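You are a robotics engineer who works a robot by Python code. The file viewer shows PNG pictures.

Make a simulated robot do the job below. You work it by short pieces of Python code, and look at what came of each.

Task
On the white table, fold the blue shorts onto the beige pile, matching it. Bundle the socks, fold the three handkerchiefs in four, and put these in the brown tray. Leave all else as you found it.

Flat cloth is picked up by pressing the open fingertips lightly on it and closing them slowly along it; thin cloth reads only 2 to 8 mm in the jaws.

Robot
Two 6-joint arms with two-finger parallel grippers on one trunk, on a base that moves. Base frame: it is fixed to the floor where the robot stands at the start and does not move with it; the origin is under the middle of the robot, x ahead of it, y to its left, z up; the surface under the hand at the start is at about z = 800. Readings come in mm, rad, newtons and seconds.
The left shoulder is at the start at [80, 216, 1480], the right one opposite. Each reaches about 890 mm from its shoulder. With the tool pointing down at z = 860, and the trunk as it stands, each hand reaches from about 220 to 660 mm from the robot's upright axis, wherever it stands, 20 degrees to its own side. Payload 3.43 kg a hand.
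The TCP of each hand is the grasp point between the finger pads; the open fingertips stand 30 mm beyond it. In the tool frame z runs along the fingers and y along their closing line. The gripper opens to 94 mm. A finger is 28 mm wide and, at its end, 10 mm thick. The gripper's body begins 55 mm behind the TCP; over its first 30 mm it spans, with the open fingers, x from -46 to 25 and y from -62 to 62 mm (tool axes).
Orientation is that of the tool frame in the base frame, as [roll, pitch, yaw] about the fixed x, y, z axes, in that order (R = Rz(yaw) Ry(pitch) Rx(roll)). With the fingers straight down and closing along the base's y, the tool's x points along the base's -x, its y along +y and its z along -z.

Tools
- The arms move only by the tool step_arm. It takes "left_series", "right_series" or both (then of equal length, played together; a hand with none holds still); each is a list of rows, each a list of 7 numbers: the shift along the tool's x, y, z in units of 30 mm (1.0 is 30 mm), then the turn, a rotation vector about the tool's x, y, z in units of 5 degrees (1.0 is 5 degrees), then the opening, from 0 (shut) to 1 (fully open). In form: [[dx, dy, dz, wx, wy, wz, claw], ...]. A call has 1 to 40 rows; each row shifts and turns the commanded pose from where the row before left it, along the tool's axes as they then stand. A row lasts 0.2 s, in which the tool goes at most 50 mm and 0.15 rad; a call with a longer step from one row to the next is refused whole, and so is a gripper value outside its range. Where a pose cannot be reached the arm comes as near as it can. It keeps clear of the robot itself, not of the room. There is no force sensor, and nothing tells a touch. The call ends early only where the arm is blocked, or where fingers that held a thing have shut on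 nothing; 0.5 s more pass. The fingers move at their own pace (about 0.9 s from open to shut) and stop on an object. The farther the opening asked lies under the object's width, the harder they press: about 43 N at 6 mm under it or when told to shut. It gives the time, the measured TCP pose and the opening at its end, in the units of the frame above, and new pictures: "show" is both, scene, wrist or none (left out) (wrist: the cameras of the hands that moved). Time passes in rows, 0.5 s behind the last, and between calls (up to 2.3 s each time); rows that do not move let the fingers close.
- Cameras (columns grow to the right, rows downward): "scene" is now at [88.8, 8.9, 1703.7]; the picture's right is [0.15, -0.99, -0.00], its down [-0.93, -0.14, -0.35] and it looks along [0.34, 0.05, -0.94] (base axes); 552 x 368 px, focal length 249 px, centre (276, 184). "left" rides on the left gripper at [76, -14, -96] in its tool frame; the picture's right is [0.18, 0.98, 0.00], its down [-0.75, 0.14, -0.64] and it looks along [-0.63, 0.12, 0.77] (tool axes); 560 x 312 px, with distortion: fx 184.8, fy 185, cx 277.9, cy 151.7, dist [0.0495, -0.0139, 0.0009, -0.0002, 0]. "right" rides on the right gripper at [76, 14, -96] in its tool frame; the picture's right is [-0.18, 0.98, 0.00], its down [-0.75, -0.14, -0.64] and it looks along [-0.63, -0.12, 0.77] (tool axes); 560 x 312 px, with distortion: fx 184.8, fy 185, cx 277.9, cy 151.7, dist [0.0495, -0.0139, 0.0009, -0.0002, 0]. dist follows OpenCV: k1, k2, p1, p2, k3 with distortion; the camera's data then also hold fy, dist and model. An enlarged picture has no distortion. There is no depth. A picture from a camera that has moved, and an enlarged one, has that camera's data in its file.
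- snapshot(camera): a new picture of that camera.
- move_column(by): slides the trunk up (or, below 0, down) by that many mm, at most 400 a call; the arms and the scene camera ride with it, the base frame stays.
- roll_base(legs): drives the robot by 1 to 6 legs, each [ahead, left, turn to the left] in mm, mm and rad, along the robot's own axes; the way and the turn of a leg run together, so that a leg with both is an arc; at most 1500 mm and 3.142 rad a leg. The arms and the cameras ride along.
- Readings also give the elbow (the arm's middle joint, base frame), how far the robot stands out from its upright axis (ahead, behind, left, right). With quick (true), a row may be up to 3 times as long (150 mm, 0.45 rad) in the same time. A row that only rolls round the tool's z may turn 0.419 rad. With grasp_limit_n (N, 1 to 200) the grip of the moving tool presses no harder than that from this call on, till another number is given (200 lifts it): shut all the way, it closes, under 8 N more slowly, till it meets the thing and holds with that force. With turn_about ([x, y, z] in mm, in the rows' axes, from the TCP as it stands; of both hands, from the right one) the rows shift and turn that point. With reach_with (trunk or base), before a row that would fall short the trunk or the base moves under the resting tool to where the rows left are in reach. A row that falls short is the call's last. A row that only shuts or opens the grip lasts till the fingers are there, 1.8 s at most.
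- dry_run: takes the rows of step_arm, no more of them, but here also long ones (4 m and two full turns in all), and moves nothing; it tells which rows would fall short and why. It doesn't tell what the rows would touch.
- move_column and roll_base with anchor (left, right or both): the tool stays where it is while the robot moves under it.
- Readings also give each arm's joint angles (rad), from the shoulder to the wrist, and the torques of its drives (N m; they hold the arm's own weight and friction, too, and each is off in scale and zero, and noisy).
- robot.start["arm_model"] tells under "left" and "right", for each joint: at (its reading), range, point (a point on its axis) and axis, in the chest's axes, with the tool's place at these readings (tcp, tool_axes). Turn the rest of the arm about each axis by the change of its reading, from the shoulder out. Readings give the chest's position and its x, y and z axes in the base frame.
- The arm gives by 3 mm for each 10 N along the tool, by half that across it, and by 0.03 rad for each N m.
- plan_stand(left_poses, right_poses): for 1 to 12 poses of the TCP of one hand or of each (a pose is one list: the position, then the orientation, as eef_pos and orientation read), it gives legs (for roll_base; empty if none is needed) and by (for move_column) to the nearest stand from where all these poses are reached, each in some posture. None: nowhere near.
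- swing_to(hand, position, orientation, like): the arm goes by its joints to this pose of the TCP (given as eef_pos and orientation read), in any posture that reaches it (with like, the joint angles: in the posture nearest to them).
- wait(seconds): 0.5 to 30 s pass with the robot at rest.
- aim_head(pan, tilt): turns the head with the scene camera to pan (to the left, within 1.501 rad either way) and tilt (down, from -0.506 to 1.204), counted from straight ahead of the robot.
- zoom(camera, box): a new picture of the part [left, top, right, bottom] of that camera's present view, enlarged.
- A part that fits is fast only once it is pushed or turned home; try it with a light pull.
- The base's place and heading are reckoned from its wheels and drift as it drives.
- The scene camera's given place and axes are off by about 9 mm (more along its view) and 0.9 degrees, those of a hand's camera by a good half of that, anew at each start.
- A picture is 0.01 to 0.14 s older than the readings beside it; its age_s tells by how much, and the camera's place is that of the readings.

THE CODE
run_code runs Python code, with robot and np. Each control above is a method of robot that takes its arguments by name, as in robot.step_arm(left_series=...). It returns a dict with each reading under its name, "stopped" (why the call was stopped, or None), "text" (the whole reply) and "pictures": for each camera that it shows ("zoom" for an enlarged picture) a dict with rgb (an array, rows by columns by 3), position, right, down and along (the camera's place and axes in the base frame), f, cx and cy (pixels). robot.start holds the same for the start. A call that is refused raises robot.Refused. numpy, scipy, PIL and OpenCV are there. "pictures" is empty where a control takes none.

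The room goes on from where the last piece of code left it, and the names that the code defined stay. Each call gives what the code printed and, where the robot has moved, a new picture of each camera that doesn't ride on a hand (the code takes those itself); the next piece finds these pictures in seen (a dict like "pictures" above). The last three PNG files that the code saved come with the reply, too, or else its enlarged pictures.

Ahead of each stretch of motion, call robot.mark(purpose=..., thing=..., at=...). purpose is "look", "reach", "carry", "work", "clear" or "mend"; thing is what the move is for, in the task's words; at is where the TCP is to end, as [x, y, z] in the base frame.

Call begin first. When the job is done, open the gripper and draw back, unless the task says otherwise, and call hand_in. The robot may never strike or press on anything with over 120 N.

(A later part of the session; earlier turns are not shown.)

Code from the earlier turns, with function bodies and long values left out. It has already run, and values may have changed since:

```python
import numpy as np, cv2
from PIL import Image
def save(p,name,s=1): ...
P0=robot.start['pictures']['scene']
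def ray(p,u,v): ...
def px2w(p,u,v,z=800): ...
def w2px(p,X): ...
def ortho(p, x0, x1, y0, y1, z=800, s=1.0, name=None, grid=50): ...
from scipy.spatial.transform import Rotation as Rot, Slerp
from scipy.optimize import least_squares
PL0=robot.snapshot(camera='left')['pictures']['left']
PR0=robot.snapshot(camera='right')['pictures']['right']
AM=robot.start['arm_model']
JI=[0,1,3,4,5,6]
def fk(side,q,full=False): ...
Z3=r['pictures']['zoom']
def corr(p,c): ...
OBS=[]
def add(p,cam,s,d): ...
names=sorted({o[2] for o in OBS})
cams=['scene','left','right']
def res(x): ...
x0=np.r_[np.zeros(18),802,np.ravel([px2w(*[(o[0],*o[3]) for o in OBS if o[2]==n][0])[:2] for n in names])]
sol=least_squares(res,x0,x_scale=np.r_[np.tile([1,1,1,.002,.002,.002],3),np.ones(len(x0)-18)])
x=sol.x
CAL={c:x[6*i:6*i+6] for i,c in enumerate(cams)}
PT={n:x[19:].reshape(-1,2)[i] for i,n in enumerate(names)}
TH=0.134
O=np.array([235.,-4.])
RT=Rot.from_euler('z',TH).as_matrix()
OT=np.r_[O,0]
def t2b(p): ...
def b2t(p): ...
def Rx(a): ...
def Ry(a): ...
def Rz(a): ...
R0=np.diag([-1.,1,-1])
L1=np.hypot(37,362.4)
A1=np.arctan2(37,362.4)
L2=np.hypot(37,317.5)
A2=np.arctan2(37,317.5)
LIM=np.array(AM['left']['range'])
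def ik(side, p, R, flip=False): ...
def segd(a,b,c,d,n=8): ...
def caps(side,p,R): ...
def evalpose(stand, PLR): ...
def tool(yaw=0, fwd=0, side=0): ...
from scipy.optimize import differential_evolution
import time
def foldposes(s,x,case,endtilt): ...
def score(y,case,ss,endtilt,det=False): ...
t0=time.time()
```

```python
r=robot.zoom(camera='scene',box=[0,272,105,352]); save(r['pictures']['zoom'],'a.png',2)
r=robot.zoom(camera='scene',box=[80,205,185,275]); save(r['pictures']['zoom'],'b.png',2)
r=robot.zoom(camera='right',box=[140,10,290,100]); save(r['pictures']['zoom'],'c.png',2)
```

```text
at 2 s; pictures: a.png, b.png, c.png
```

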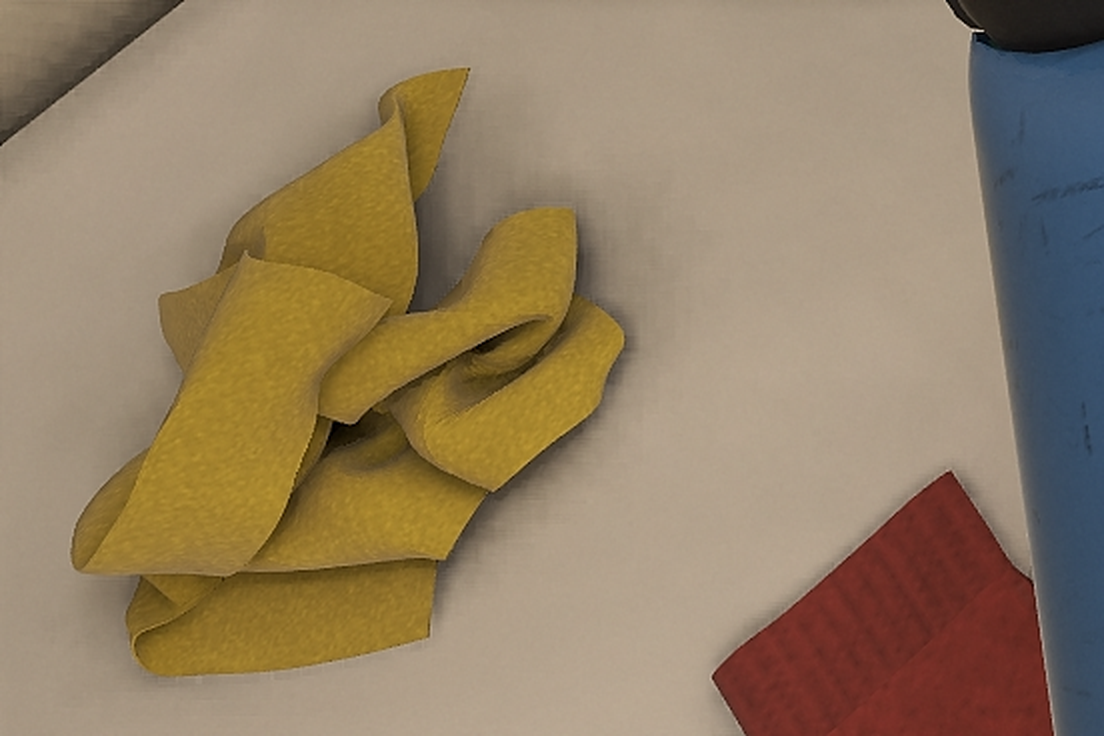

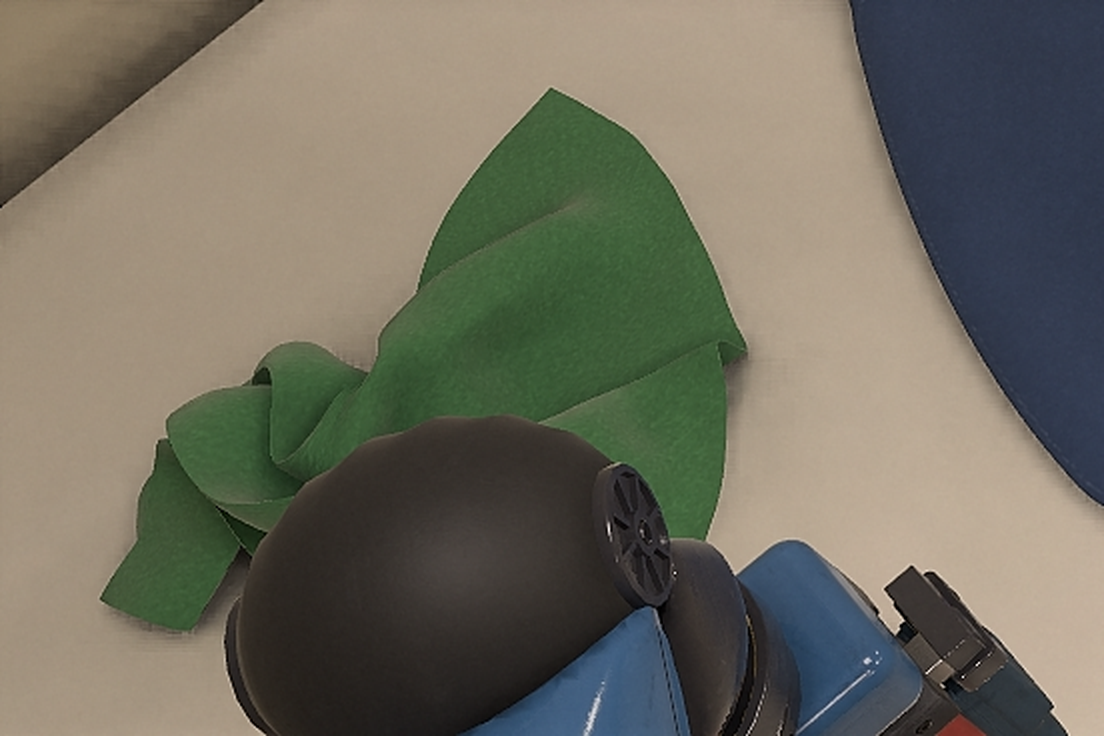

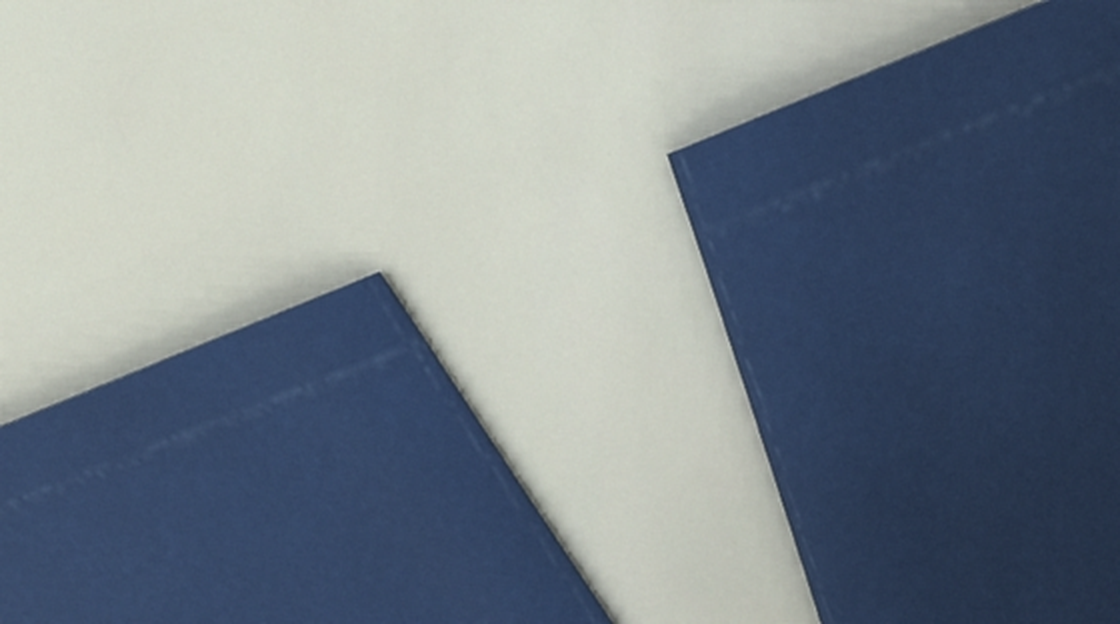

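```python
def foldposes2(s,y,endtilt):
    fh0,fw0,fhm,fwm,fh1,fw1,shm,swm,yh,yw,HH,HW=y
    def tri(a,b,c): return a*2*(s-.5)*(s-1)-b*4*s*(s-1)+c*2*s*(s-.5)
    hh=HH*np.sin(np.pi*s); hw=HW*np.sin(np.pi*s)
    ph=np.array([160,-400+290*(1-2*s),803+hh]); pw=np.array([570,-403+180*(1-2*s),803+hw])
    Rh=tool(yh*s,tri(fh0,fhm,fh1),tri(0,shm,endtilt)); Rw=tool(yw*s,tri(fw0,fwm,fw1),tri(0,swm,endtilt))
    return {'left':(ph-30*Rh[:,2],Rh),'right':(pw-30*Rw[:,2],Rw)}
def score2(y,endtilt,det=False):
    st=(-225,y[0],y[1],y[2]); w=1e9
    for s in [0,.2,.35,.5,.65,.8,1]:
        o,cl=evalpose(st,foldposes2(s,y[3:],endtilt))
        mm=[cl]+[v for k in o for v in (o[k][1]*3,o[k][2]*300,o[k][3])]
        if det: print(s,np.round(mm))
        w=min(w,min(mm))
    return -min(w,45)+0.15*(abs(y[3])+abs(y[4])+.5*abs(y[7])+.5*abs(y[8]))+5*y[1]
t0=time.time()
for et in [30]:
    r=differential_evolution(score2,[(-750,-300),(0.3,1.1),(1200,1450),(-5,30),(0,30),(0,50),(-10,40),(0,45),(-10,35),(-30,40),(-10,50),(-15,15),(-15,15),(150,210),(105,140)],args=(et,),maxiter=70,popsize=6,seed=2,polish=False)
    print(r.x.round(2).tolist(),-r.fun,time.time()-t0); score2(r.x,et,True)
```

```text
[-569.01, 0.92, 1260.27, -0.79, 28.49, 48.78, -6.16, 17.81, 3.04, 33.71, 48.4, -0.05, 3.63, 162.91, 108.34] 34.422945512873476 42.46446895599365
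0 [184. 196.  61. 145.  46. 182. 200.]
0.2 [179. 738.  95.  63. 208. 150. 157.]
0.35 [140. 896. 119.  49. 194. 107. 163.]
0.5 [ 89. 889. 121.  48. 152.  77. 173.]
0.65 [ 54. 749. 118.  55. 122.  60. 178.]
0.8 [ 53. 499.  72.  78. 123.  59. 168.]
1 [ 53.  56.  51. 187. 190.  88. 132.]
at 2 s; pictures: none, as the robot has not moved
```

```python
ST={'r':r}
def upd(r):
    ST['r']=r
    for s in ['left','right']:
        ST[s]=(np.array(r[s+'_eef_pos'],float),Rot.from_euler('xyz',r[s+'_orientation']).as_matrix())
    return r
upd(robot.start); CMD={}; GR={'left':1.0,'right':1.0}
def brief(r=None):
    r=r or ST['r']
    print('t',r['clock'],'stopped',r['stopped'],'base',r['robot x, y, heading'],'chest',r['chest position'])
    for s in ['left','right']:
        p,R=ST[s]; tip=b2t(p+30*R[:,2])
        print(s,'tip',tip.round(1),'zax',(RT.T@R[:,2]).round(2),'w',r[s+'_width'],'q',r[s+'_joint angles'],'tq',r[s+'_joint torques'], ('cmd err',(RT.T@(p-CMD[s][0])).round(1)) if s in CMD else '')
def leg_to(u,v,h):
    x,y,a=ST['r']['robot x, y, heading']; T=t2b([u,v,0])[:2]; th=h+TH-a
    d=Rz(-a-th/2)[:2,:2]@(T-np.array([x,y]))/np.sinc(th/2/np.pi)
    return [float(d[0]),float(d[1]),float(th)]
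def tcam(p,cam):
    q=corr(p,CAL[cam]); q['position']=b2t(q['position'])
    for k in ['right','down','along']: q[k]=RT.T@q[k]
    return q
leg=leg_to(-230,-569,0.92); print(leg)
robot.mark(purpose='reach',thing='blue shorts',at=t2b([160,-110,830]).round().tolist())
r=upd(robot.roll_base(legs=[leg])); print(r['text'][:200]); brief()
S=tcam(r['pictures']['scene'],'scene'); ortho(S,-100,800,-1200,300,z=802,s=0.9,name='o.png')
```

```text
[-242.57896320411433, -588.058222375659, 1.052]
clock: 6.1
left_eef_pos: [277.1, -175.6, 966.1]
left_orientation: [3.142, 0.002, -2.094]
left_width: 94.0
left_joint angles: [-0.445, 0.187, 0.0, 1.625, 0.0, -1.812, 0.447]
left_joint torques: [0.49, 
t 6.1 stopped None base [74.6, -587.9, 1.05] chest [76.6, -591.2, 1480.2]
left tip [  18.8 -175.6  936.1] zax [ 0.  0. -1.] w 94.0 q [-0.445, 0.187, 0.0, 1.625, 0.0, -1.812, 0.447] tq [0.49, 11.21, 0.39, 6.51, -0.01, -0.06, 0.11] 
right tip [ 270.7 -381.9  982.9] zax [ 0.  0. -1.] w 94.0 q [0.201, 0.099, 0.0, 1.888, 0.0, -1.986, -0.202] tq [-0.3, 10.15, -0.24, 6.33, 0.01, -0.02, -0.17]
at 6 s; pictures: scene, o.png
```

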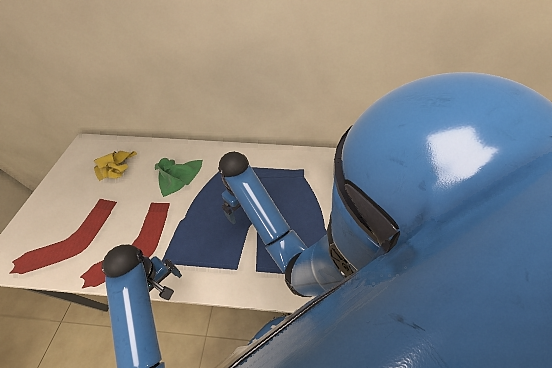

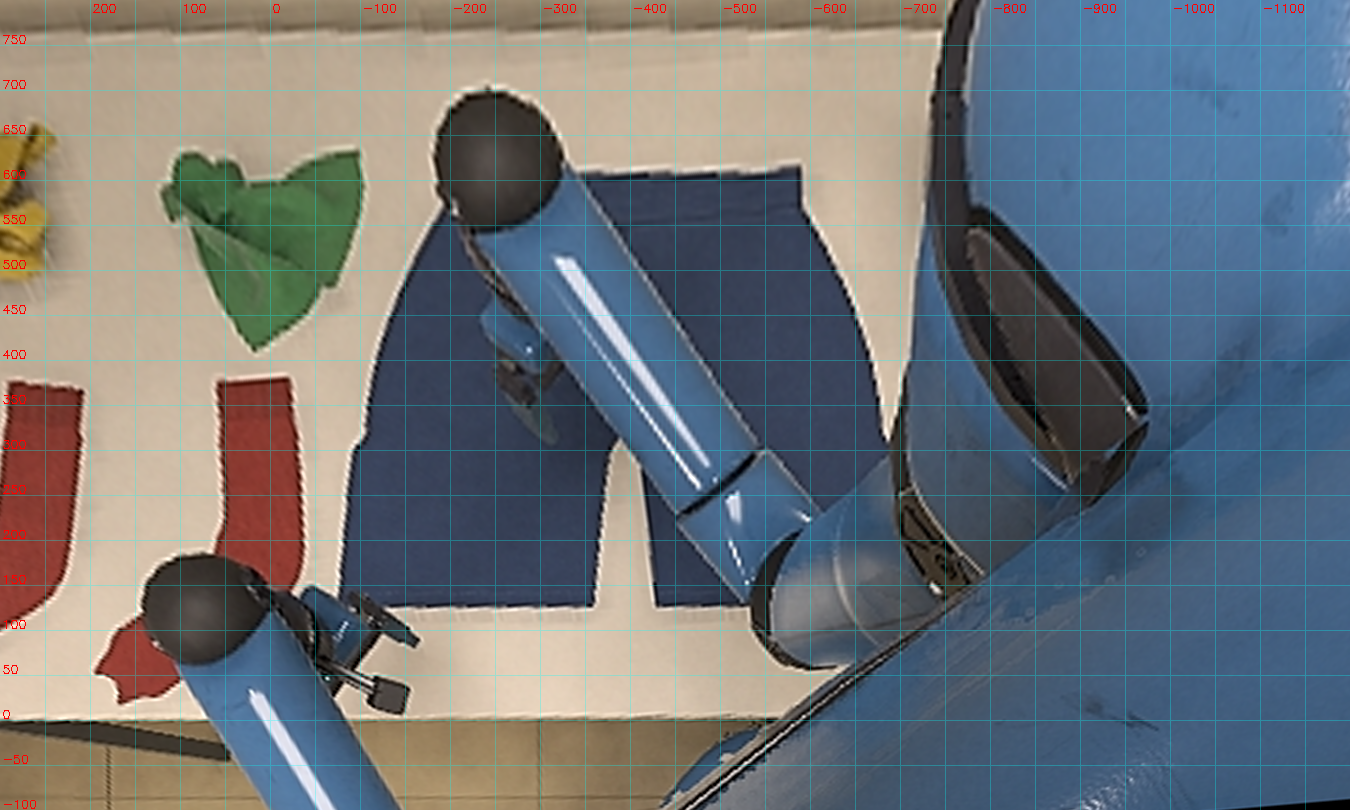

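```python
from scipy.interpolate import PchipInterpolator, CubicSpline
def cur(s):
    p,R=CMD[s] if s in CMD else ST[s]
    return b2t(p+30*R[:,2]),RT.T@R
def ease(n,a=0.25):
    t=np.linspace(0,1,401); v=np.minimum(1,np.minimum(t,1-t)/a+0.08); c=np.cumsum(v); c=(c-c[0])/(c[-1]-c[0])
    return np.interp(np.arange(1,n+1)/n,t,c)
def path(s,wps,n,start=None,knots=None,a=0.25):
    # wps: list of (tip, R, opening_mm) in table frame; returns n poses
    p0,Rc=cur(s); W=[start or (p0,Rc,GR[s]*94)]+list(wps)
    P=np.array([w[0] for w in W],float); Rs=Rot.from_matrix([w[1] for w in W]); G=np.array([w[2] for w in W],float)
    if knots is None:
        d=np.linalg.norm(np.diff(P,axis=0),axis=1)+200*(Rs[:-1].inv()*Rs[1:]).magnitude()+1e-3
        k=np.r_[0,np.cumsum(d)]/d.sum()
    else: k=np.array(knots,float)
    t=np.clip(ease(n,a),0,1); k[-1]=1
    Pi=PchipInterpolator(k,P)(t); Ri=Slerp(k,Rs)(t).as_matrix(); Gi=np.interp(t,k,G)
    return list(zip(Pi,Ri,Gi))
def rows(s,pth):
    p,R=CMD[s] if s in CMD else ST[s]; out=[]
    for tip,Rt,g in pth:
        Rn=RT@Rt; pn=t2b(tip)-30*Rn[:,2]
        out.append([*(R.T@(pn-p)/30),*(Rot.from_matrix(R.T@Rn).as_rotvec()/np.radians(5)),float(np.clip(g/94,0,1))]); p,R=pn,Rn
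    return [[float(x) for x in r_] for r_ in out],(p,R)
def stand():
    r=ST['r']; c=b2t(r['chest position']); ax=r['chest axes'][0]
    return (c[0],c[1],np.arctan2(ax[1],ax[0])-TH,c[2])
def check(left=None,right=None,st=None,verbose=True):
    st=st or stand(); n=len(left or right); M=[]
    for i in range(n):
        PLR={}
        for s,pt in [('left',left),('right',right)]:
            tip,R=(pt[i][:2] if pt else cur(s)); PLR[s]=(np.array(tip)-30*R[:,2],R)
        o,cl=evalpose(st,PLR); M.append([cl]+[v for k in o for v in (o[k][1],o[k][2],o[k][3])])
    M=np.array(M)
    if verbose: print('clear %.0f | L reach %.0f joint %.2f elbow %.0f | R reach %.0f joint %.2f elbow %.0f'%tuple(M.min(0)),M.argmin(0))
    return M
def go(left=None,right=None,show='wrist',dry=False,**kw):
    a={}; e={}
    for s,pt in [('left',left),('right',right)]:
        if pt: a[s+'_series'],e[s]=rows(s,pt)
    for k,v in a.items():
        v=np.array(v); ms,mr=np.linalg.norm(v[:,:3],axis=1).max()*30,np.linalg.norm(v[:,3:6],axis=1).max()*np.radians(5)
        if dry or ms>50 or mr>0.15: print(k,'max step %.0f mm %.3f rad'%(ms,mr))
    if dry:
        check(left,right); r=robot.dry_run(**a); print(r['text'][:600]); return r
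    if show: kw['show']=show
    r=upd(robot.step_arm(**a,**kw))
    for s,pt in [('left',left),('right',right)]:
        if pt:
            CMD[s]=e[s]; GR[s]=pt[-1][2]/94
            if r['stopped']: CMD.pop(s)
    if r['stopped']: print(r['text'][:500])
    brief(); return r
def mark(purpose,thing,tip):
    robot.mark(purpose=purpose,thing=thing,at=[float(x) for x in t2b(np.array(tip,float)+[0,0,30]).round()])
RL=tool(0,0,0); RR=tool(0,28,0)
pl=path('left',[((158,-96,1080),RL,50)],12); pr=path('right',[((545,-215,1080),RR,50)],12)
go(pl,pr,dry=True)
```

```text
left_series max step 23 mm 0.097 rad
right_series max step 34 mm 0.109 rad
clear 175 | L reach 79 joint 0.07 elbow 273 | R reach 42 joint 0.03 elbow 265 [ 0 11  8  0 11  0  0]
every row is in reach
at 6 s; pictures: scene
```

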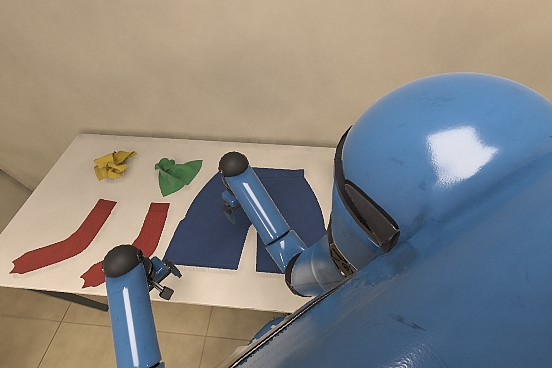

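```python
mark('reach','blue shorts',(158,-96,870))
go(pl,pr,show=None)
r=upd(robot.move_column(by=-210)); CMD.clear(); brief()
def snap(c): return tcam(robot.snapshot(camera=c)['pictures'][c],c)
HL=snap('left'); HR=snap('right')
def side_by_side(ims,name):
    h=max(i.shape[0] for i in ims); Image.fromarray(np.hstack([np.pad(i,((0,h-i.shape[0]),(0,6),(0,0))) for i in ims])).save(name)
def og(p,*a,**k):
    ortho(p,*a,name='/tmp/_t.png',**k); return np.array(Image.open('/tmp/_t.png'))
side_by_side([og(HL,60,340,-230,30,z=802,s=2.5,grid=20),og(HR,460,740,-350,-90,z=802,s=2.5,grid=20)],'o.png')
side_by_side([HL['rgb'],HR['rgb']],'h.png')
```

```text
t 8.9 stopped None base [74.3, -587.5, 1.048] chest [76.0, -590.3, 1480.2]
left tip [ 158.   -95.3 1079.9] zax [-0.  0. -1.] w 50.3 q [-0.433, 0.74, 0.0, 1.19, -0.005, -1.932, -0.483] tq [0.3, 18.93, 1.52, 6.07, -0.12, 0.0, 0.09] ('cmd err', array([ 0.1,  0.6, -0.1]))
right tip [ 544.6 -214.4 1080.1] zax [ 0.47  0.   -0.88] w 50.3 q [0.169, 0.834, 0.0, 0.927, -0.328, -1.398, 0.737] tq [-0.29, 21.64, -0.16, 7.52, -0.44, 0.52, -0.13] ('cmd err', array([-0.4,  0.6,  0.1]))
t 12.0 stopped None base [74.3, -587.5, 1.048] chest [75.6, -590.7, 1270.0]
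left tip [157.8 -95.3 871.2] zax [-0.  0. -1.] w 50.3 q [-0.433, 0.74, 0.0, 1.194, -0.005, -1.936, -0.482] tq [0.34, 18.91, 0.56, 6.16, -0.06, -0.01, 0.03] 
right tip [ 544.8 -214.9  870.9] zax [ 0.47  0.   -0.88] w 50.3 q [0.169, 0.834, 0.0, 0.929, -0.328, -1.398, 0.735] tq [-0.24, 20.97, -0.55, 6.61, -0.35, 0.52, -0.13]
at 12 s; pictures: scene, _t.png, o.png, h.png
```

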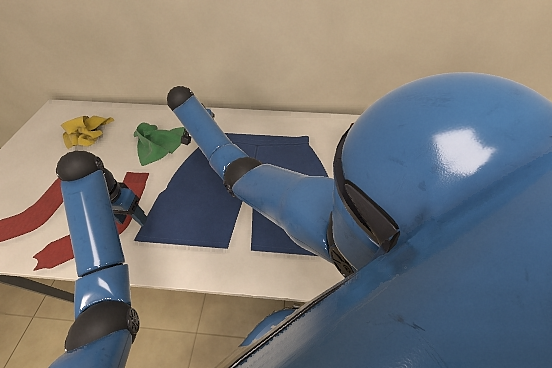

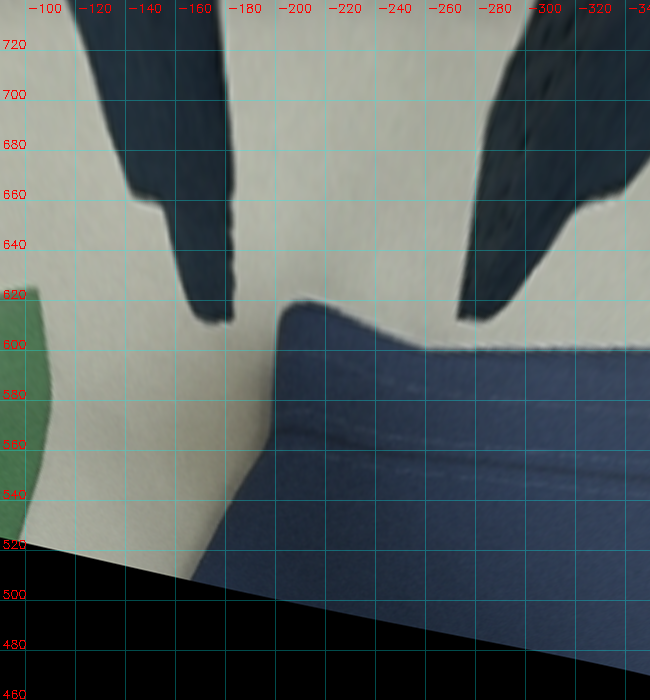

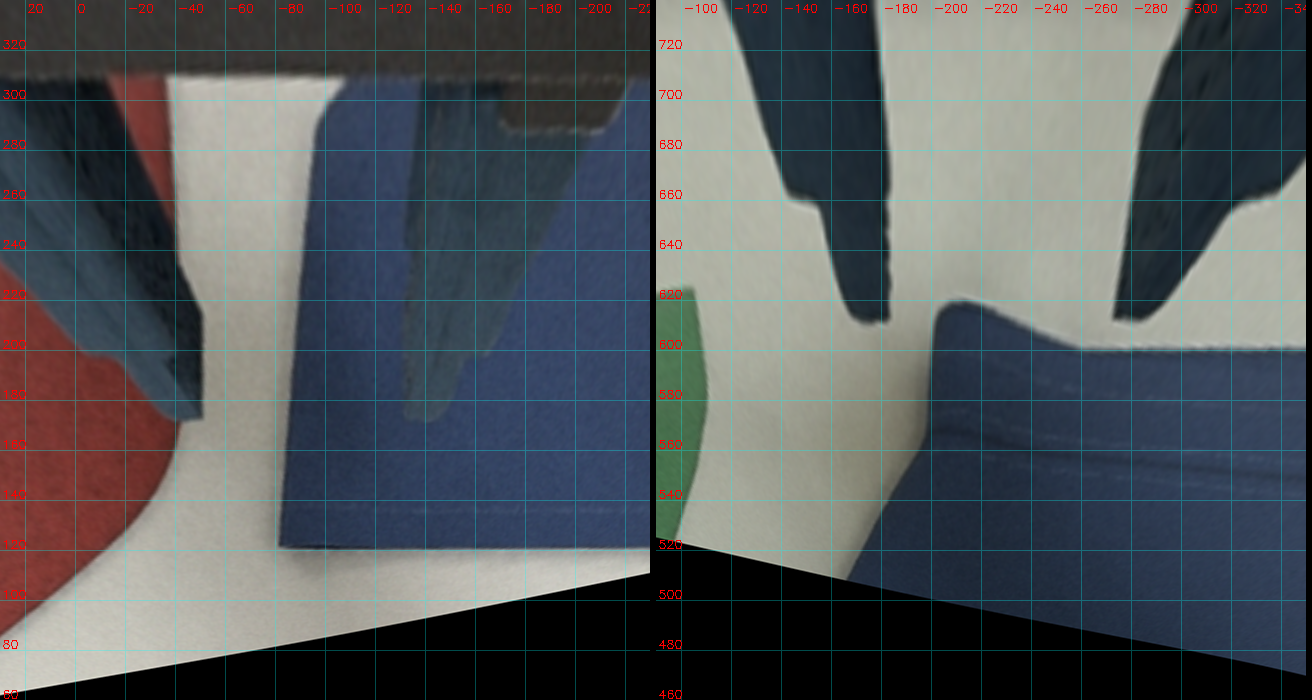

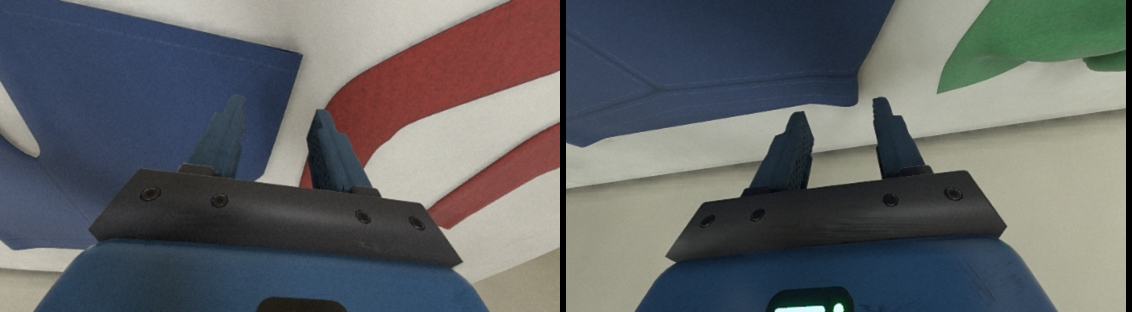

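```python
import os
def og(p,x0,x1,y0,y1,z=802,s=2.5,grid=20):
    im=ortho(p,x0,x1,y0,y1,z=z,s=s,grid=0)
    if grid:
        ov=im.copy()
        gx=np.arange(np.ceil(x0/grid)*grid,x1,grid); gy=np.arange(np.ceil(y0/grid)*grid,y1,grid)
        for g in gx: rr=int(round((x1-g)*s)); cv2.line(ov,(0,rr),(im.shape[1],rr),(0,255,255),1)
        for g in gy: cc=int(round((y1-g)*s)); cv2.line(ov,(cc,0),(cc,im.shape[0]),(0,255,255),1)
        im=cv2.addWeighted(ov,0.22,im,0.78,0)
        for g in gx: cv2.putText(im,str(int(g)),(2,int(round((x1-g)*s))-2),cv2.FONT_HERSHEY_SIMPLEX,0.4,(255,0,0),1)
        for g in gy[::(1 if s*grid>45 else 2)]: cv2.putText(im,str(int(g)),(int(round((y1-g)*s))+2,12),cv2.FONT_HERSHEY_SIMPLEX,0.4,(255,0,0),1)
    return im
def hz(name='h.png',sides=('left','right'),box=(150,10,410,184)):
    side_by_side([robot.zoom(camera=c,box=list(box))['pictures']['zoom']['rgb'] for c in sides],name)
mark('reach','blue shorts',(152,-109,798))
pl=path('left',[((153,-108,820),RL,50),((152,-109,798),RL,50)],8,a=0.45)
pr=path('right',[((578,-224,826),RR,50),((584,-225,804.6),RR,50)],8,a=0.45)
check(pl,pr); go(pl,pr,show=None); hz()
```

```text
clear 180 | L reach 66 joint 0.08 elbow 147 | R reach -2 joint 0.18 elbow 196 [0 7 0 7 7 6 0]
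t 14.0 stopped None base [74.3, -587.5, 1.05] chest [73.6, -592.1, 1270.2]
left tip [ 152.4 -109.1  802.7] zax [ 0.01 -0.01 -1.  ] w 50.2 q [-0.445, 0.668, 0.0, 1.105, 0.009, -1.773, -0.468] tq [0.21, 12.31, 1.2, 2.32, 0.1, 0.31, -0.01] ('cmd err', array([0.2, 0.1, 4.7]))
right tip [ 582.  -225.5  809.9] zax [ 0.48 -0.   -0.88] w 50.2 q [0.22, 1.096, 0.0, 0.195, -0.389, -0.939, 0.871] tq [0.15, 19.07, -0.36, 3.84, -0.06, -0.06, -0.09] ('cmd err', array([-2.2, -0.4,  5.2]))
at 14 s; pictures: scene, h.png
```

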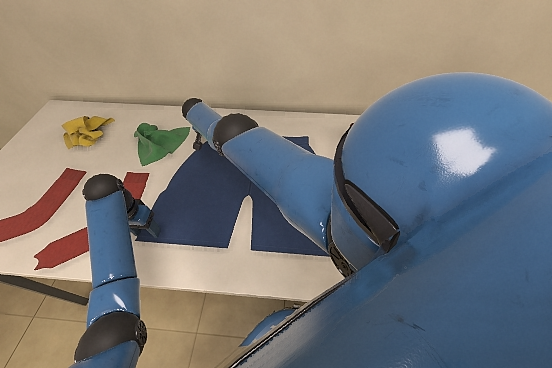

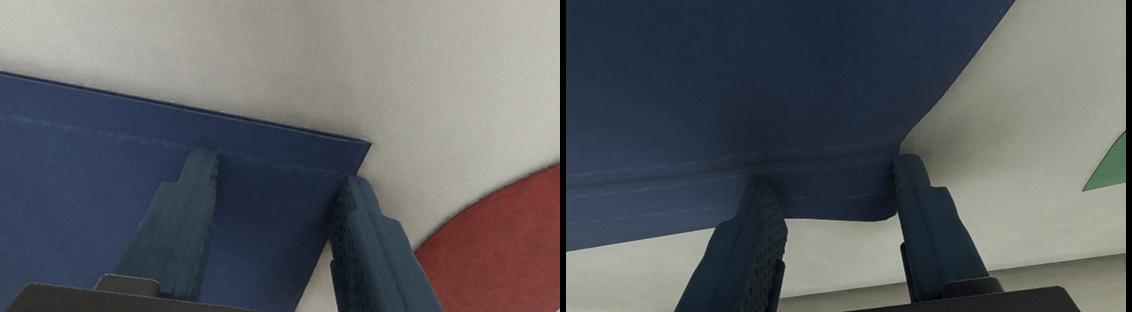

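```python
mark('reach','blue shorts',(152,-131,800))
pl=path('left',[((152,-131,799.5),RL,0)],9,a=0.1); pr=path('right',[((583,-247,806.4),RR,0)],9,a=0.1)
pl+=pl[-1:]*2; pr+=pr[-1:]*2
check(pl,pr); go(pl,pr,show=None); hz()
```

```text
clear 193 | L reach 64 joint 0.22 elbow 142 | R reach -3 joint 0.18 elbow 220 [8 0 8 8 0 0 8]
t 16.3 stopped None base [74.3, -587.5, 1.048] chest [74.4, -591.3, 1270.3]
left tip [ 152.4 -130.7  803.1] zax [ 0.01  0.   -1.  ] w 4.8 q [-0.482, 0.63, 0.0, 1.176, 0.0, -1.801, -0.426] tq [-0.46, 12.95, 1.23, 3.21, 0.28, -0.38, -0.01] ('cmd err', array([0.2, 0.2, 3.6]))
right tip [ 582.3 -245.6  810.3] zax [ 0.47  0.   -0.88] w 5.3 q [0.248, 0.897, 0.0, 0.611, -0.325, -1.127, 0.749] tq [0.9, 18.17, -0.41, 4.16, -0.39, -0.08, -0.21] ('cmd err', array([-0.7,  1.3,  3.8]))
at 16 s; pictures: scene, h.png
```

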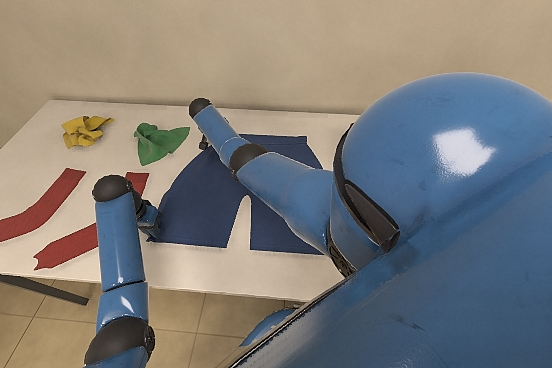

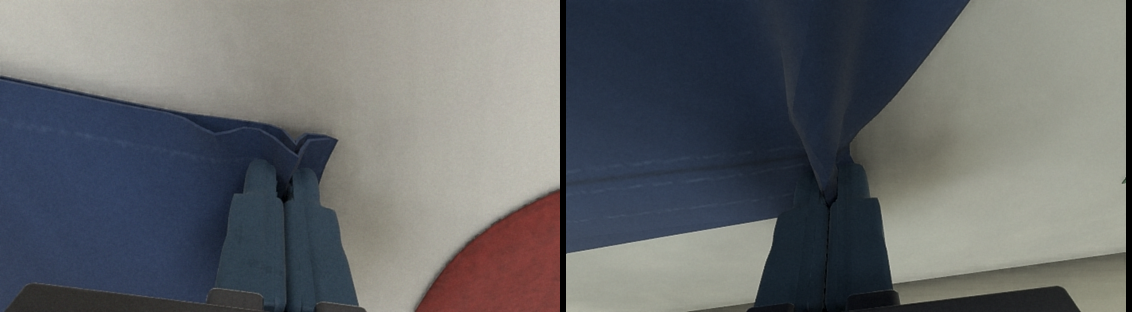

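```python
st0=stand(); print(st0)
def fp(s,y,endtilt):
    fhm,fwm,fh1,fw1,shm,swm,HH,HW=y
    def tri(a,b,c): return a*2*(s-.5)*(s-1)-b*4*s*(s-1)+c*2*s*(s-.5)
    w=(1-np.cos(np.pi*s))/2*0.5+0.5*s
    ph=np.array([152,-131-(650-131)*w,803+10*s+HH*np.sin(np.pi*s)]); pw=np.array([582,-246-(538-246)*w,810+6*s+HW*np.sin(np.pi*s)])
    Rh=tool(0,tri(0,fhm,fh1),tri(0,shm,endtilt)); Rw=tool(0,tri(28,fwm,fw1),tri(0,swm,endtilt))
    return (ph,Rh),(pw,Rw)
def sc3(y,endtilt,det=False):
    w=1e9
    for s in [.1,.2,.35,.5,.65,.8,.9,1]:
        a,b=fp(s,y,endtilt)
        o,cl=evalpose(st0,{'left':(a[0]-30*a[1][:,2],a[1]),'right':(b[0]-30*b[1][:,2],b[1])})
        mm=[cl]+[v for k in o for v in (o[k][1]*4,o[k][2]*400,o[k][3])]
        if det: print(s,np.round(mm))
        w=min(w,min(mm))
    return -min(w,45)+0.2*(abs(y[0])+abs(y[2]))+0.1*(abs(y[1]-14)+abs(y[3]))-0.03*y[6]
SOL={}
for et in [30,45]:
    r=differential_evolution(sc3,[(0,50),(-10,30),(0,40),(-10,30),(0,45),(0,50),(150,220),(100,130)],args=(et,),maxiter=30,popsize=6,seed=2,polish=False)
    SOL[et]=r.x; print(r.x.round(1).tolist(),-r.fun); sc3(r.x,et,True)
```

```text
(np.float64(-237.6231832997758), np.float64(-560.5790513018491), np.float64(0.9120688751556142), np.float64(1270.3))
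[44.7, 4.1, 9.0, -1.2, 44.8, 0.2, 162.4, 119.5] 38.022576478075926
0.1 [163. 687. 105.  92.  66. 250. 230.]
0.2 [141. 947. 151.  71.  88. 201. 240.]
0.35 [ 106. 1121.  185.   59.  133.  117.  243.]
0.5 [  66. 1071.  193.   61.  183.   63.  234.]
0.65 [ 51. 837. 136.  76. 219.  45. 216.]
0.8 [ 61. 498.  91. 109. 214.  66. 197.]
0.9 [ 73. 265.  78. 147. 178. 100. 188.]
1 [ 57.  48. 102. 215. 113. 147. 186.]
[40.0, -7.3, 25.5, 0.0, 43.6, 20.8, 181.9, 119.3] 35.214966585216274
0.1 [175. 654.  79. 101.  74. 260. 229.]
0.2 [153. 911.  97.  82.  85. 198. 243.]
0.35 [ 103. 1102.  125.   71.   92.  123.  258.]
0.5 [  51. 1064.  138.   71.   96.   79.  258.]
0.65 [ 47. 839. 132.  81.  96.  67. 246.]
0.8 [ 86. 507.  78. 103.  86.  91. 225.]
0.9 [106. 270.  60. 132.  73. 125. 210.]
1 [125.  48.  56. 190.  55. 172. 195.]
at 16 s; pictures: none, as the robot has not moved
```

```python
Y=SOL[45]
ss=0.62*ease(17,0.25)
pl=[(*fp(s,Y,45)[0],0) for s in ss]; pr=[(*fp(s,Y,45)[1],0) for s in ss]
r=go(pl,pr,dry=True)
if 'every row' in r['text']:
    mark('work','blue shorts',pl[-1][0]); go(pl,pr,show=None)
    HL=snap('left'); HR=snap('right'); side_by_side([HL['rgb'],HR['rgb']],'h.png')
    save(robot.zoom(camera='scene',box=[130,90,370,290])['pictures']['zoom'],'z.png',2)
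```

```text
left_series max step 32 mm 0.123 rad
right_series max step 21 mm 0.081 rad
clear 40 | L reach 84 joint 0.19 elbow 70 | R reach 13 joint 0.17 elbow 217 [14  0  2 10  0 16  0]
left hand would fall short: row 10, 11, 12, 13, 14, 15, 16, 17 (row 10: the arm would meet the robot's body; short by 29.0 mm and 0.07 rad; no clear posture reaches the last pose from here; it does with the base -141.0 mm ahead and -141.0 to the left and the trunk moved by 150.0; with reach_with the robot looks for a place from which the rows are in reach)
at 16 s; pictures: scene
```

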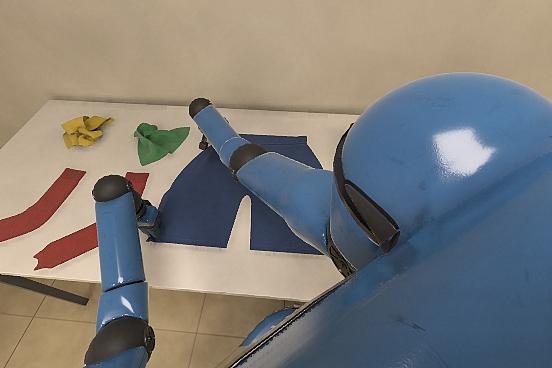

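```python
def chestpose(tip,R,st=None):
    st=st or stand(); Rb=Rz(st[2]); return Rb.T@(np.array(tip)-30*R[:,2]-np.array([st[0],st[1],st[3]])),Rb.T@R
def from_chest(p,R,st=None):
    st=st or stand(); Rb=Rz(st[2]); Rt=Rb@R; return Rb@p+np.array([st[0],st[1],st[3]])+30*Rt[:,2],Rt
for s in [.25,.3,.35,.4,.5,.65,.8,.9,1]:
    a,b=fp(s,Y,45); q,sh,E,W,m=ik('left',*chestpose(*a)); print(s,q.round(2),E.round(),W.round())
import re
def probe(side,qs):
    # joint-space list -> first failing row
    pth=[(*from_chest(*fk(side,q)),0) for q in qs]
    rr,_=rows(side,pth); t=robot.dry_run(**{side+'_series':rr})['text']
    m=re.search(r'\(row (\d+): ([^;]*);',t)
    return (int(m.group(1)),m.group(2)) if m else (None,t[:60])
q0=np.array(ST['r']['left_joint angles'])
for q1,q3 in [(-0.3,2.2),(0,1.6),(0,2.2),(0.2,1.6),(0.2,2.1),(0.4,1.5),(0.4,2.0),(0.6,1.2),(0.8,1.0),(1.0,0.6)]:
    qa=np.array([-0.3,q1,0,q3,0,-1.2,0]); qs=[q0+(qa-q0)*t for t in np.linspace(0,1,9)[1:]]
    js=np.linspace(-0.3,-1.85,32)
    qs+=[np.r_[j,qa[1:]] for j in js]
    k,why=probe('left',qs)
    if k: 
        q=qs[k-1]; _,_,pts=fk('left',q,True); print(q1,q3,k,why,'q0=%.2f'%q[0],pts[3].round(),pts[5].round())
    else: print(q1,q3,why)
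```

```text
0.25 [-0.82  0.31  0.    1.99 -0.38 -1.74 -0.38] [ 179.  109. -334.] [ 356.  -83. -149.]
0.3 [-0.92  0.28  0.    2.05 -0.47 -1.72 -0.37] [ 163.  107. -337.] [ 318.  -95. -144.]
0.35 [-1.01  0.27  0.    2.09 -0.57 -1.7  -0.36] [ 149.  104. -339.] [ 282. -110. -142.]
0.4 [-1.11  0.26  0.    2.1  -0.66 -1.68 -0.34] [ 137.  100. -340.] [ 247. -125. -142.]
0.5 [-1.3   0.27  0.    2.05 -0.83 -1.66 -0.27] [ 114.   88. -339.] [ 182. -161. -150.]
0.65 [-1.53  0.34  0.    1.83 -1.01 -1.68 -0.1 ] [  85.   61. -330.] [  96. -222. -182.]
0.8 [-1.67  0.47  0.    1.46 -1.05 -1.72  0.16] [  60.   21. -307.] [  29. -288. -232.]
0.9 [-1.72  0.6   0.    1.12 -0.99 -1.73  0.38] [  46.  -16. -279.] [  -1. -332. -270.]
1 [-1.73  0.82  0.    0.59 -0.85 -1.64  0.67] [  35.  -71. -221.] [ -13. -374. -307.]
-0.3 2.2 25 the arm would meet the robot's body q0=-1.10 [  47.  280. -357.] [ 189.    1. -289.]
0 1.6 24 the arm would meet the robot's body q0=-1.05 [  98.  184. -362.] [ 257.  -93. -390.]
0 2.2 24 the arm would meet the robot's body q0=-1.05 [  98.  184. -362.] [ 237.  -58. -205.]
0.2 1.6 23 the arm would meet the robot's body q0=-1.00 [ 138.  125. -348.] [ 310. -143. -311.]
0.2 2.1 22 the arm would meet the other arm q0=-0.95 [ 143.  128. -348.] [ 295.  -85. -164.]
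0.4 1.5 23 the arm would meet the robot's body q0=-1.00 [ 174.   68. -319.] [ 343. -195. -252.]
0.4 2.0 21 the arm would meet the other arm q0=-0.90 [ 189.   78. -319.] [ 339. -111. -110.]
0.6 1.2 21 the arm would meet the other arm q0=-0.90 [ 226.   31. -278.] [ 423. -217. -242.]
0.8 1.0 19 the arm would meet the other arm q0=-0.80 [ 279.   11. -226.] [ 500. -217. -190.]
1.0 0.6 19 the arm would meet the other arm q0=-0.80 [ 306.  -17. -164.] [ 528. -246. -192.]
at 16 s; pictures: scene
```

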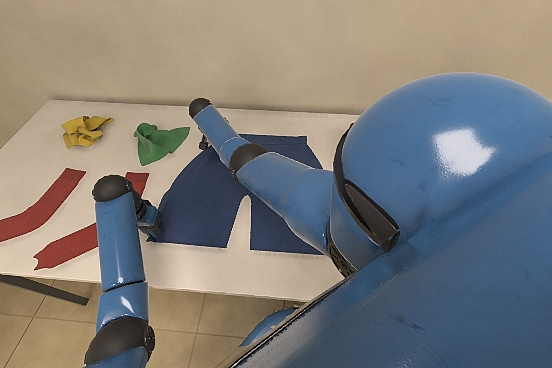

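```python
LIM[0,0]=-0.97
def fp2(s,y):
    sm,fhm,fwm,shm,swm,fh1,fw1,sh1,sw1,HH,HW=y
    def tri(a,b,c): return np.interp(s,[0,sm,1],[a,b,c])
    w=(1-np.cos(np.pi*s))/2*0.5+0.5*s
    ph=np.array([152,-131-(650-131)*w,803+10*s+HH*np.sin(np.pi*s)]); pw=np.array([582,-246-(538-246)*w,810+6*s+HW*np.sin(np.pi*s)])
    return (ph,tool(0,tri(0,fhm,fh1),tri(0,shm,sh1))),(pw,tool(0,tri(28,fwm,fw1),tri(0,swm,sw1)))
def sc4(x,det=False):
    y=x[3:]; sm=y[0]; st1=(-225,x[0],x[1],st0[3]+x[2]); w=1e9
    stm=tuple((np.array(st0)+np.array(st1))/2)
    for st,s in [(st0,sm/2),(st0,sm),(stm,sm),(st1,sm),(st1,sm+(1-sm)*.35),(st1,sm+(1-sm)*.7),(st1,1)]:
        a,b=fp2(s,y)
        o,cl=evalpose(st,{'left':(a[0]-30*a[1][:,2],a[1]),'right':(b[0]-30*b[1][:,2],b[1])})
        mm=[cl]+[v for k in o for v in (o[k][1]*4,o[k][2]*500,o[k][3])]
        if det: print(round(s,2),np.round(mm))
        w=min(w,min(mm))
    return -min(w,40)+0.1*(abs(y[1])+abs(y[5]))-0.35*min(y[7],35)-0.2*min(y[8],35)-0.03*y[9]
t0=time.time()
r=differential_evolution(sc4,[(-950,-600),(-0.3,0.9),(0,0.01),(0.3,0.7),(0,45),(0,45),(-30,30),(-20,40),(0,45),(0,50),(-20,45),(0,50),(140,220),(100,130)],maxiter=80,popsize=6,seed=3,polish=False)
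X4=r.x; print(r.x.round(2).tolist(),-r.fun,time.time()-t0); sc4(r.x,True)
```

```text
[-883.43, 0.81, 0.0, 0.49, 43.6, 41.74, -15.42, 39.79, 13.0, 26.91, 14.11, 43.31, 140.34, 128.11] 50.487115137957844 39.61411690711975
0.25 [169. 822.  52.  94. 472. 353. 127.]
0.49 [  91. 1199.   63.   59.  731.  412.   88.]
0.49 [ 189. 1095.  174.   66.  465.  497.  125.]
0.49 [240. 785. 147.  95.  43. 270. 249.]
0.67 [ 178. 1033.   90.   76.  188.  465.  183.]
0.85 [ 109. 1003.   86.   67.  221.  497.  153.]
1 [ 64. 786.  45.  69. 156. 432. 148.]
at 16 s; pictures: none, as the robot has not moved
```

```python
def marg(st,a,b):
    o,cl=evalpose(st,{'left':(a[0]-30*a[1][:,2],a[1]),'right':(b[0]-30*b[1][:,2],b[1])})
    return np.array([cl]+[v for k in o for v in (o[k][1]*4,o[k][2]*500,o[k][3])])
def sc5(x,sl):
    st1=(-228,x[0],x[1],st0[3]); 
    a=(np.array([152,-650,813.]),tool(0,x[2],sl)); b=(np.array([582,-538,816.]),tool(0,x[3],x[4]))
    return -min(marg(st1,a,b).min(),45)+0.1*abs(x[2])-0.3*min(x[4],35)+0.01*abs(x[0]+750)
for sl in [15,25,35,45]:
    r=differential_evolution(sc5,[(-1050,-600),(-0.3,1.0),(-10,40),(0,45),(0,50)],args=(sl,),maxiter=40,popsize=10,seed=3,polish=False); x=r.x
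    print(sl,x.round(2),marg((-228,x[0],x[1],st0[3]),(np.array([152,-650,813.]),tool(0,x[2],sl)),(np.array([582,-538,816.]),tool(0,x[3],x[4]))).round())
```

```text
15 [-9.3152e+02  9.0000e-01  1.0000e-01  4.0090e+01  4.9780e+01] [ 52. 535.  47. 100. 156. 432. 132.]
25 [-9.1086e+02  7.4000e-01  8.9800e+00  2.7530e+01  4.7980e+01] [ 45. 745.  58.  69.  46. 276. 187.]
35 [-9.5497e+02  8.1000e-01  2.0850e+01  4.1570e+01  4.9330e+01] [ 54. 794.  46.  57.  45. 274. 176.]
45 [-9.8197e+02  9.0000e-01  3.8830e+01  4.1570e+01  4.7800e+01] [126. 813.  45.  48.  45. 274. 177.]
at 16 s; pictures: none, as the robot has not moved
```

```python
st1=(-230,-905,0.75,st0[3]); stm=tuple((np.array(st0)+np.array(st1))/2)
EA=(np.array([152,-650,813.]),tool(0,9,23)); EB=(np.array([582,-538,816.]),tool(0,28,46))
def mid(x): return (np.array([152,x[0],x[1]]),tool(0,x[2],x[3])),(np.array([580,x[4],x[5]]),tool(0,x[6],x[7]))
def blend(A,B,t): return (A[0]+(B[0]-A[0])*t, Slerp([0,1],Rot.from_matrix([A[1],B[1]]))(t).as_matrix())
def sc6(x,det=False):
    a,b=mid(x); M=[marg(st,a,b) for st in (st0,stm,st1)]+[marg(st1,blend(a,EA,t),blend(b,EB,t)) for t in (.33,.66)]
    if det: print(np.round(M))
    d=np.linalg.norm(a[0]-b[0])
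    return -min(np.min(M),40)+0.15*abs(x[2]-5)+0.15*abs(x[3]-5)+0.15*abs(x[6]-28)+0.1*abs(x[7]-25)-0.05*x[1]+max(0,d-443)
r=differential_evolution(sc6,[(-430,-320),(950,1020),(0,40),(-20,25),(-460,-380),(900,935),(10,42),(0,48)],maxiter=50,popsize=8,seed=3,polish=False)
X6=r.x; print(X6.round(1)); sc6(X6,True); print(marg(st1,EA,EB).round())
```

```text
[-349.4  978.6   32.7    1.5 -446.9  925.    30.2   43.8]
[[ 129. 1152.   42.   85.  651.  318.   96.]
 [ 250. 1077.   42.   92.  451.  437.  126.]
 [ 303.  771.   73.  125.   42.  268.  247.]
 [ 234.  942.   75.   87.   65.  310.  216.]
 [ 156.  935.   87.   70.   72.  323.  194.]]
[ 42. 735.  55.  71.  65. 310. 179.]
at 16 s; pictures: none, as the robot has not moved
```

```python
MA,MB=mid(X6)
kn=[0,0.4,1]
pl=path('left',[((152,-185,890),tool(0,13,0),0),(MA[0],MA[1],0)],14,knots=kn)
pr=path('right',[((582,-295,882),tool(0,29,15),0),(MB[0],MB[1],0)],14,knots=kn)
r=go(pl,pr,dry=True)
def look(box=None,name='z.png'):
    r=robot.zoom(camera='scene',box=list(box)); save(r['pictures']['zoom'],name,2); return tcam(r['pictures']['zoom'],'scene')
def hands(name='h.png',s=1):
    global HL,HR
    HL=snap('left'); HR=snap('right'); side_by_side([cv2.resize(np.ascontiguousarray(h['rgb'][::-1,::-1]),None,fx=s,fy=s,interpolation=cv2.INTER_CUBIC) for h in (HL,HR)],name)
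if 'every row' in r['text']:
    mark('work','blue shorts',pl[-1][0]); go(pl,pr,show=None); hands(); look([130,90,370,290])
```

```text
left_series max step 30 mm 0.052 rad
right_series max step 28 mm 0.076 rad
clear 129 | L reach 79 joint 0.03 elbow 85 | R reach 15 joint 0.60 elbow 96 [13  0  8 13  0  0 13]
every row is in reach
t 19.6 stopped None base [74.3, -587.5, 1.048] chest [76.1, -590.4, 1270.3]
left tip [ 152.1 -349.3  977.9] zax [ 0.54  0.02 -0.84] w 4.8 q [-0.885, 0.361, 0.0, 2.136, -0.005, -1.927, -0.038] tq [0.83, 13.49, 1.29, 5.09, -0.02, 0.49, -0.05] ('cmd err', array([ 0.2,  0.2, -0.6]))
right tip [ 578.5 -447.   923.5] zax [ 0.5   0.59 -0.63] w 4.9 q [0.826, 0.421, 0.0, 1.642, 0.593, -1.381, 0.405] tq [-0.1, 16.31, -0.39, 7.19, 0.4, 1.13, -0.05] ('cmd err', array([-1.5, -0. , -1.3]))
at 20 s; pictures: scene, h.png, z.png
```

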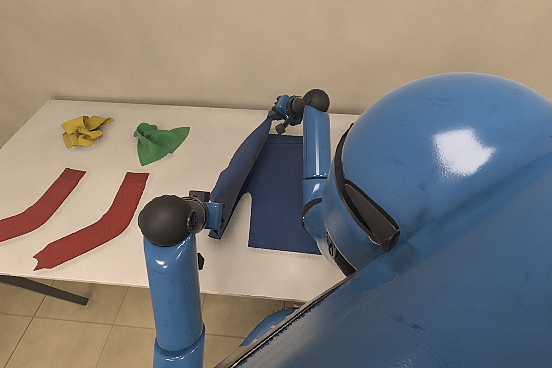

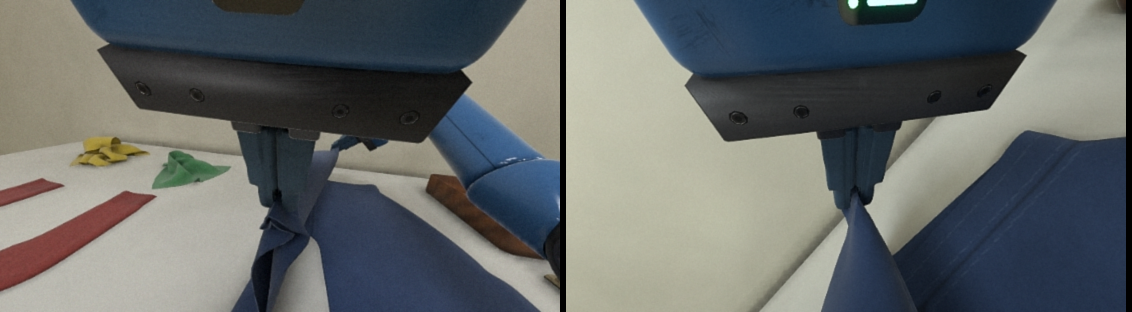

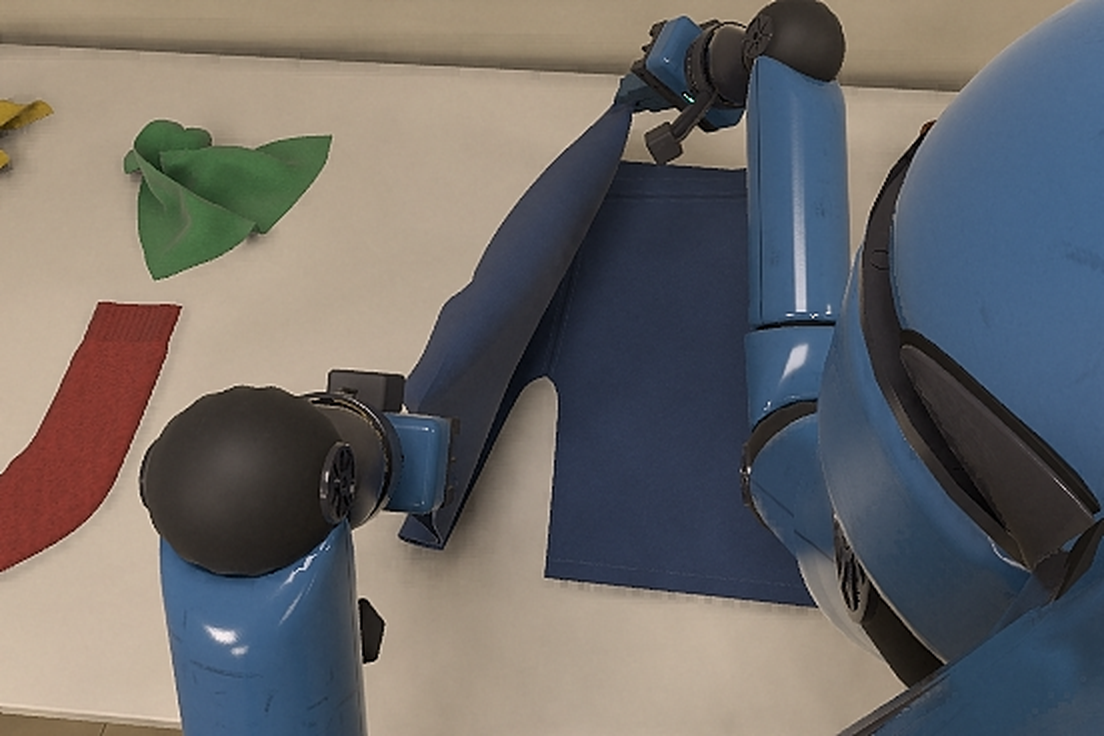

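```python
leg=leg_to(-230,-905,0.75); print(leg)
mark('work','blue shorts',MA[0])
r=upd(robot.roll_base(legs=[leg],anchor='both')); CMD.clear(); print(r['text'][:300]); brief(); print(stand())
hands(); S=look([60,90,300,290])
```

```text
[-252.84230175538588, -240.08011159117254, -0.16400000000000003]
clock: 27.7
left_eef_pos: [416.7, -333.7, 1002.7]
left_orientation: [3.117, 0.567, -3.019]
left_width: 4.8
left_joint angles: [0.035, 0.574, 0.0, 1.749, 0.394, -1.864, -0.588]
left_joint torques: [0.68, 17.07, 0.98, 5.48, 0.12, 0.51, 0.0]
left_elbow: [152.0, -558.0, 986.0]
right_eef_pos: [855.4, -38
t 27.7 stopped None base [132.6, -940.1, 0.884] chest [131.6, -937.2, 1270.3]
left tip [ 152.1 -350.5  977.4] zax [ 0.54  0.02 -0.84] w 4.8 q [0.035, 0.574, 0.0, 1.749, 0.394, -1.864, -0.588] tq [0.68, 17.07, 0.98, 5.48, 0.12, 0.51, 0.0] 
right tip [ 578.5 -446.1  923.6] zax [ 0.5   0.6  -0.63] w 4.9 q [0.026, 1.012, 0.0, 0.553, 0.175, -0.686, 0.86] tq [0.6, 24.51, -0.35, 7.45, -0.01, 1.11, -0.08] 
(np.float64(-227.1479695168561), np.float64(-911.0200875635891), np.float64(0.7524036570493704), np.float64(1270.3))
at 28 s; pictures: scene, h.png, z.png
```

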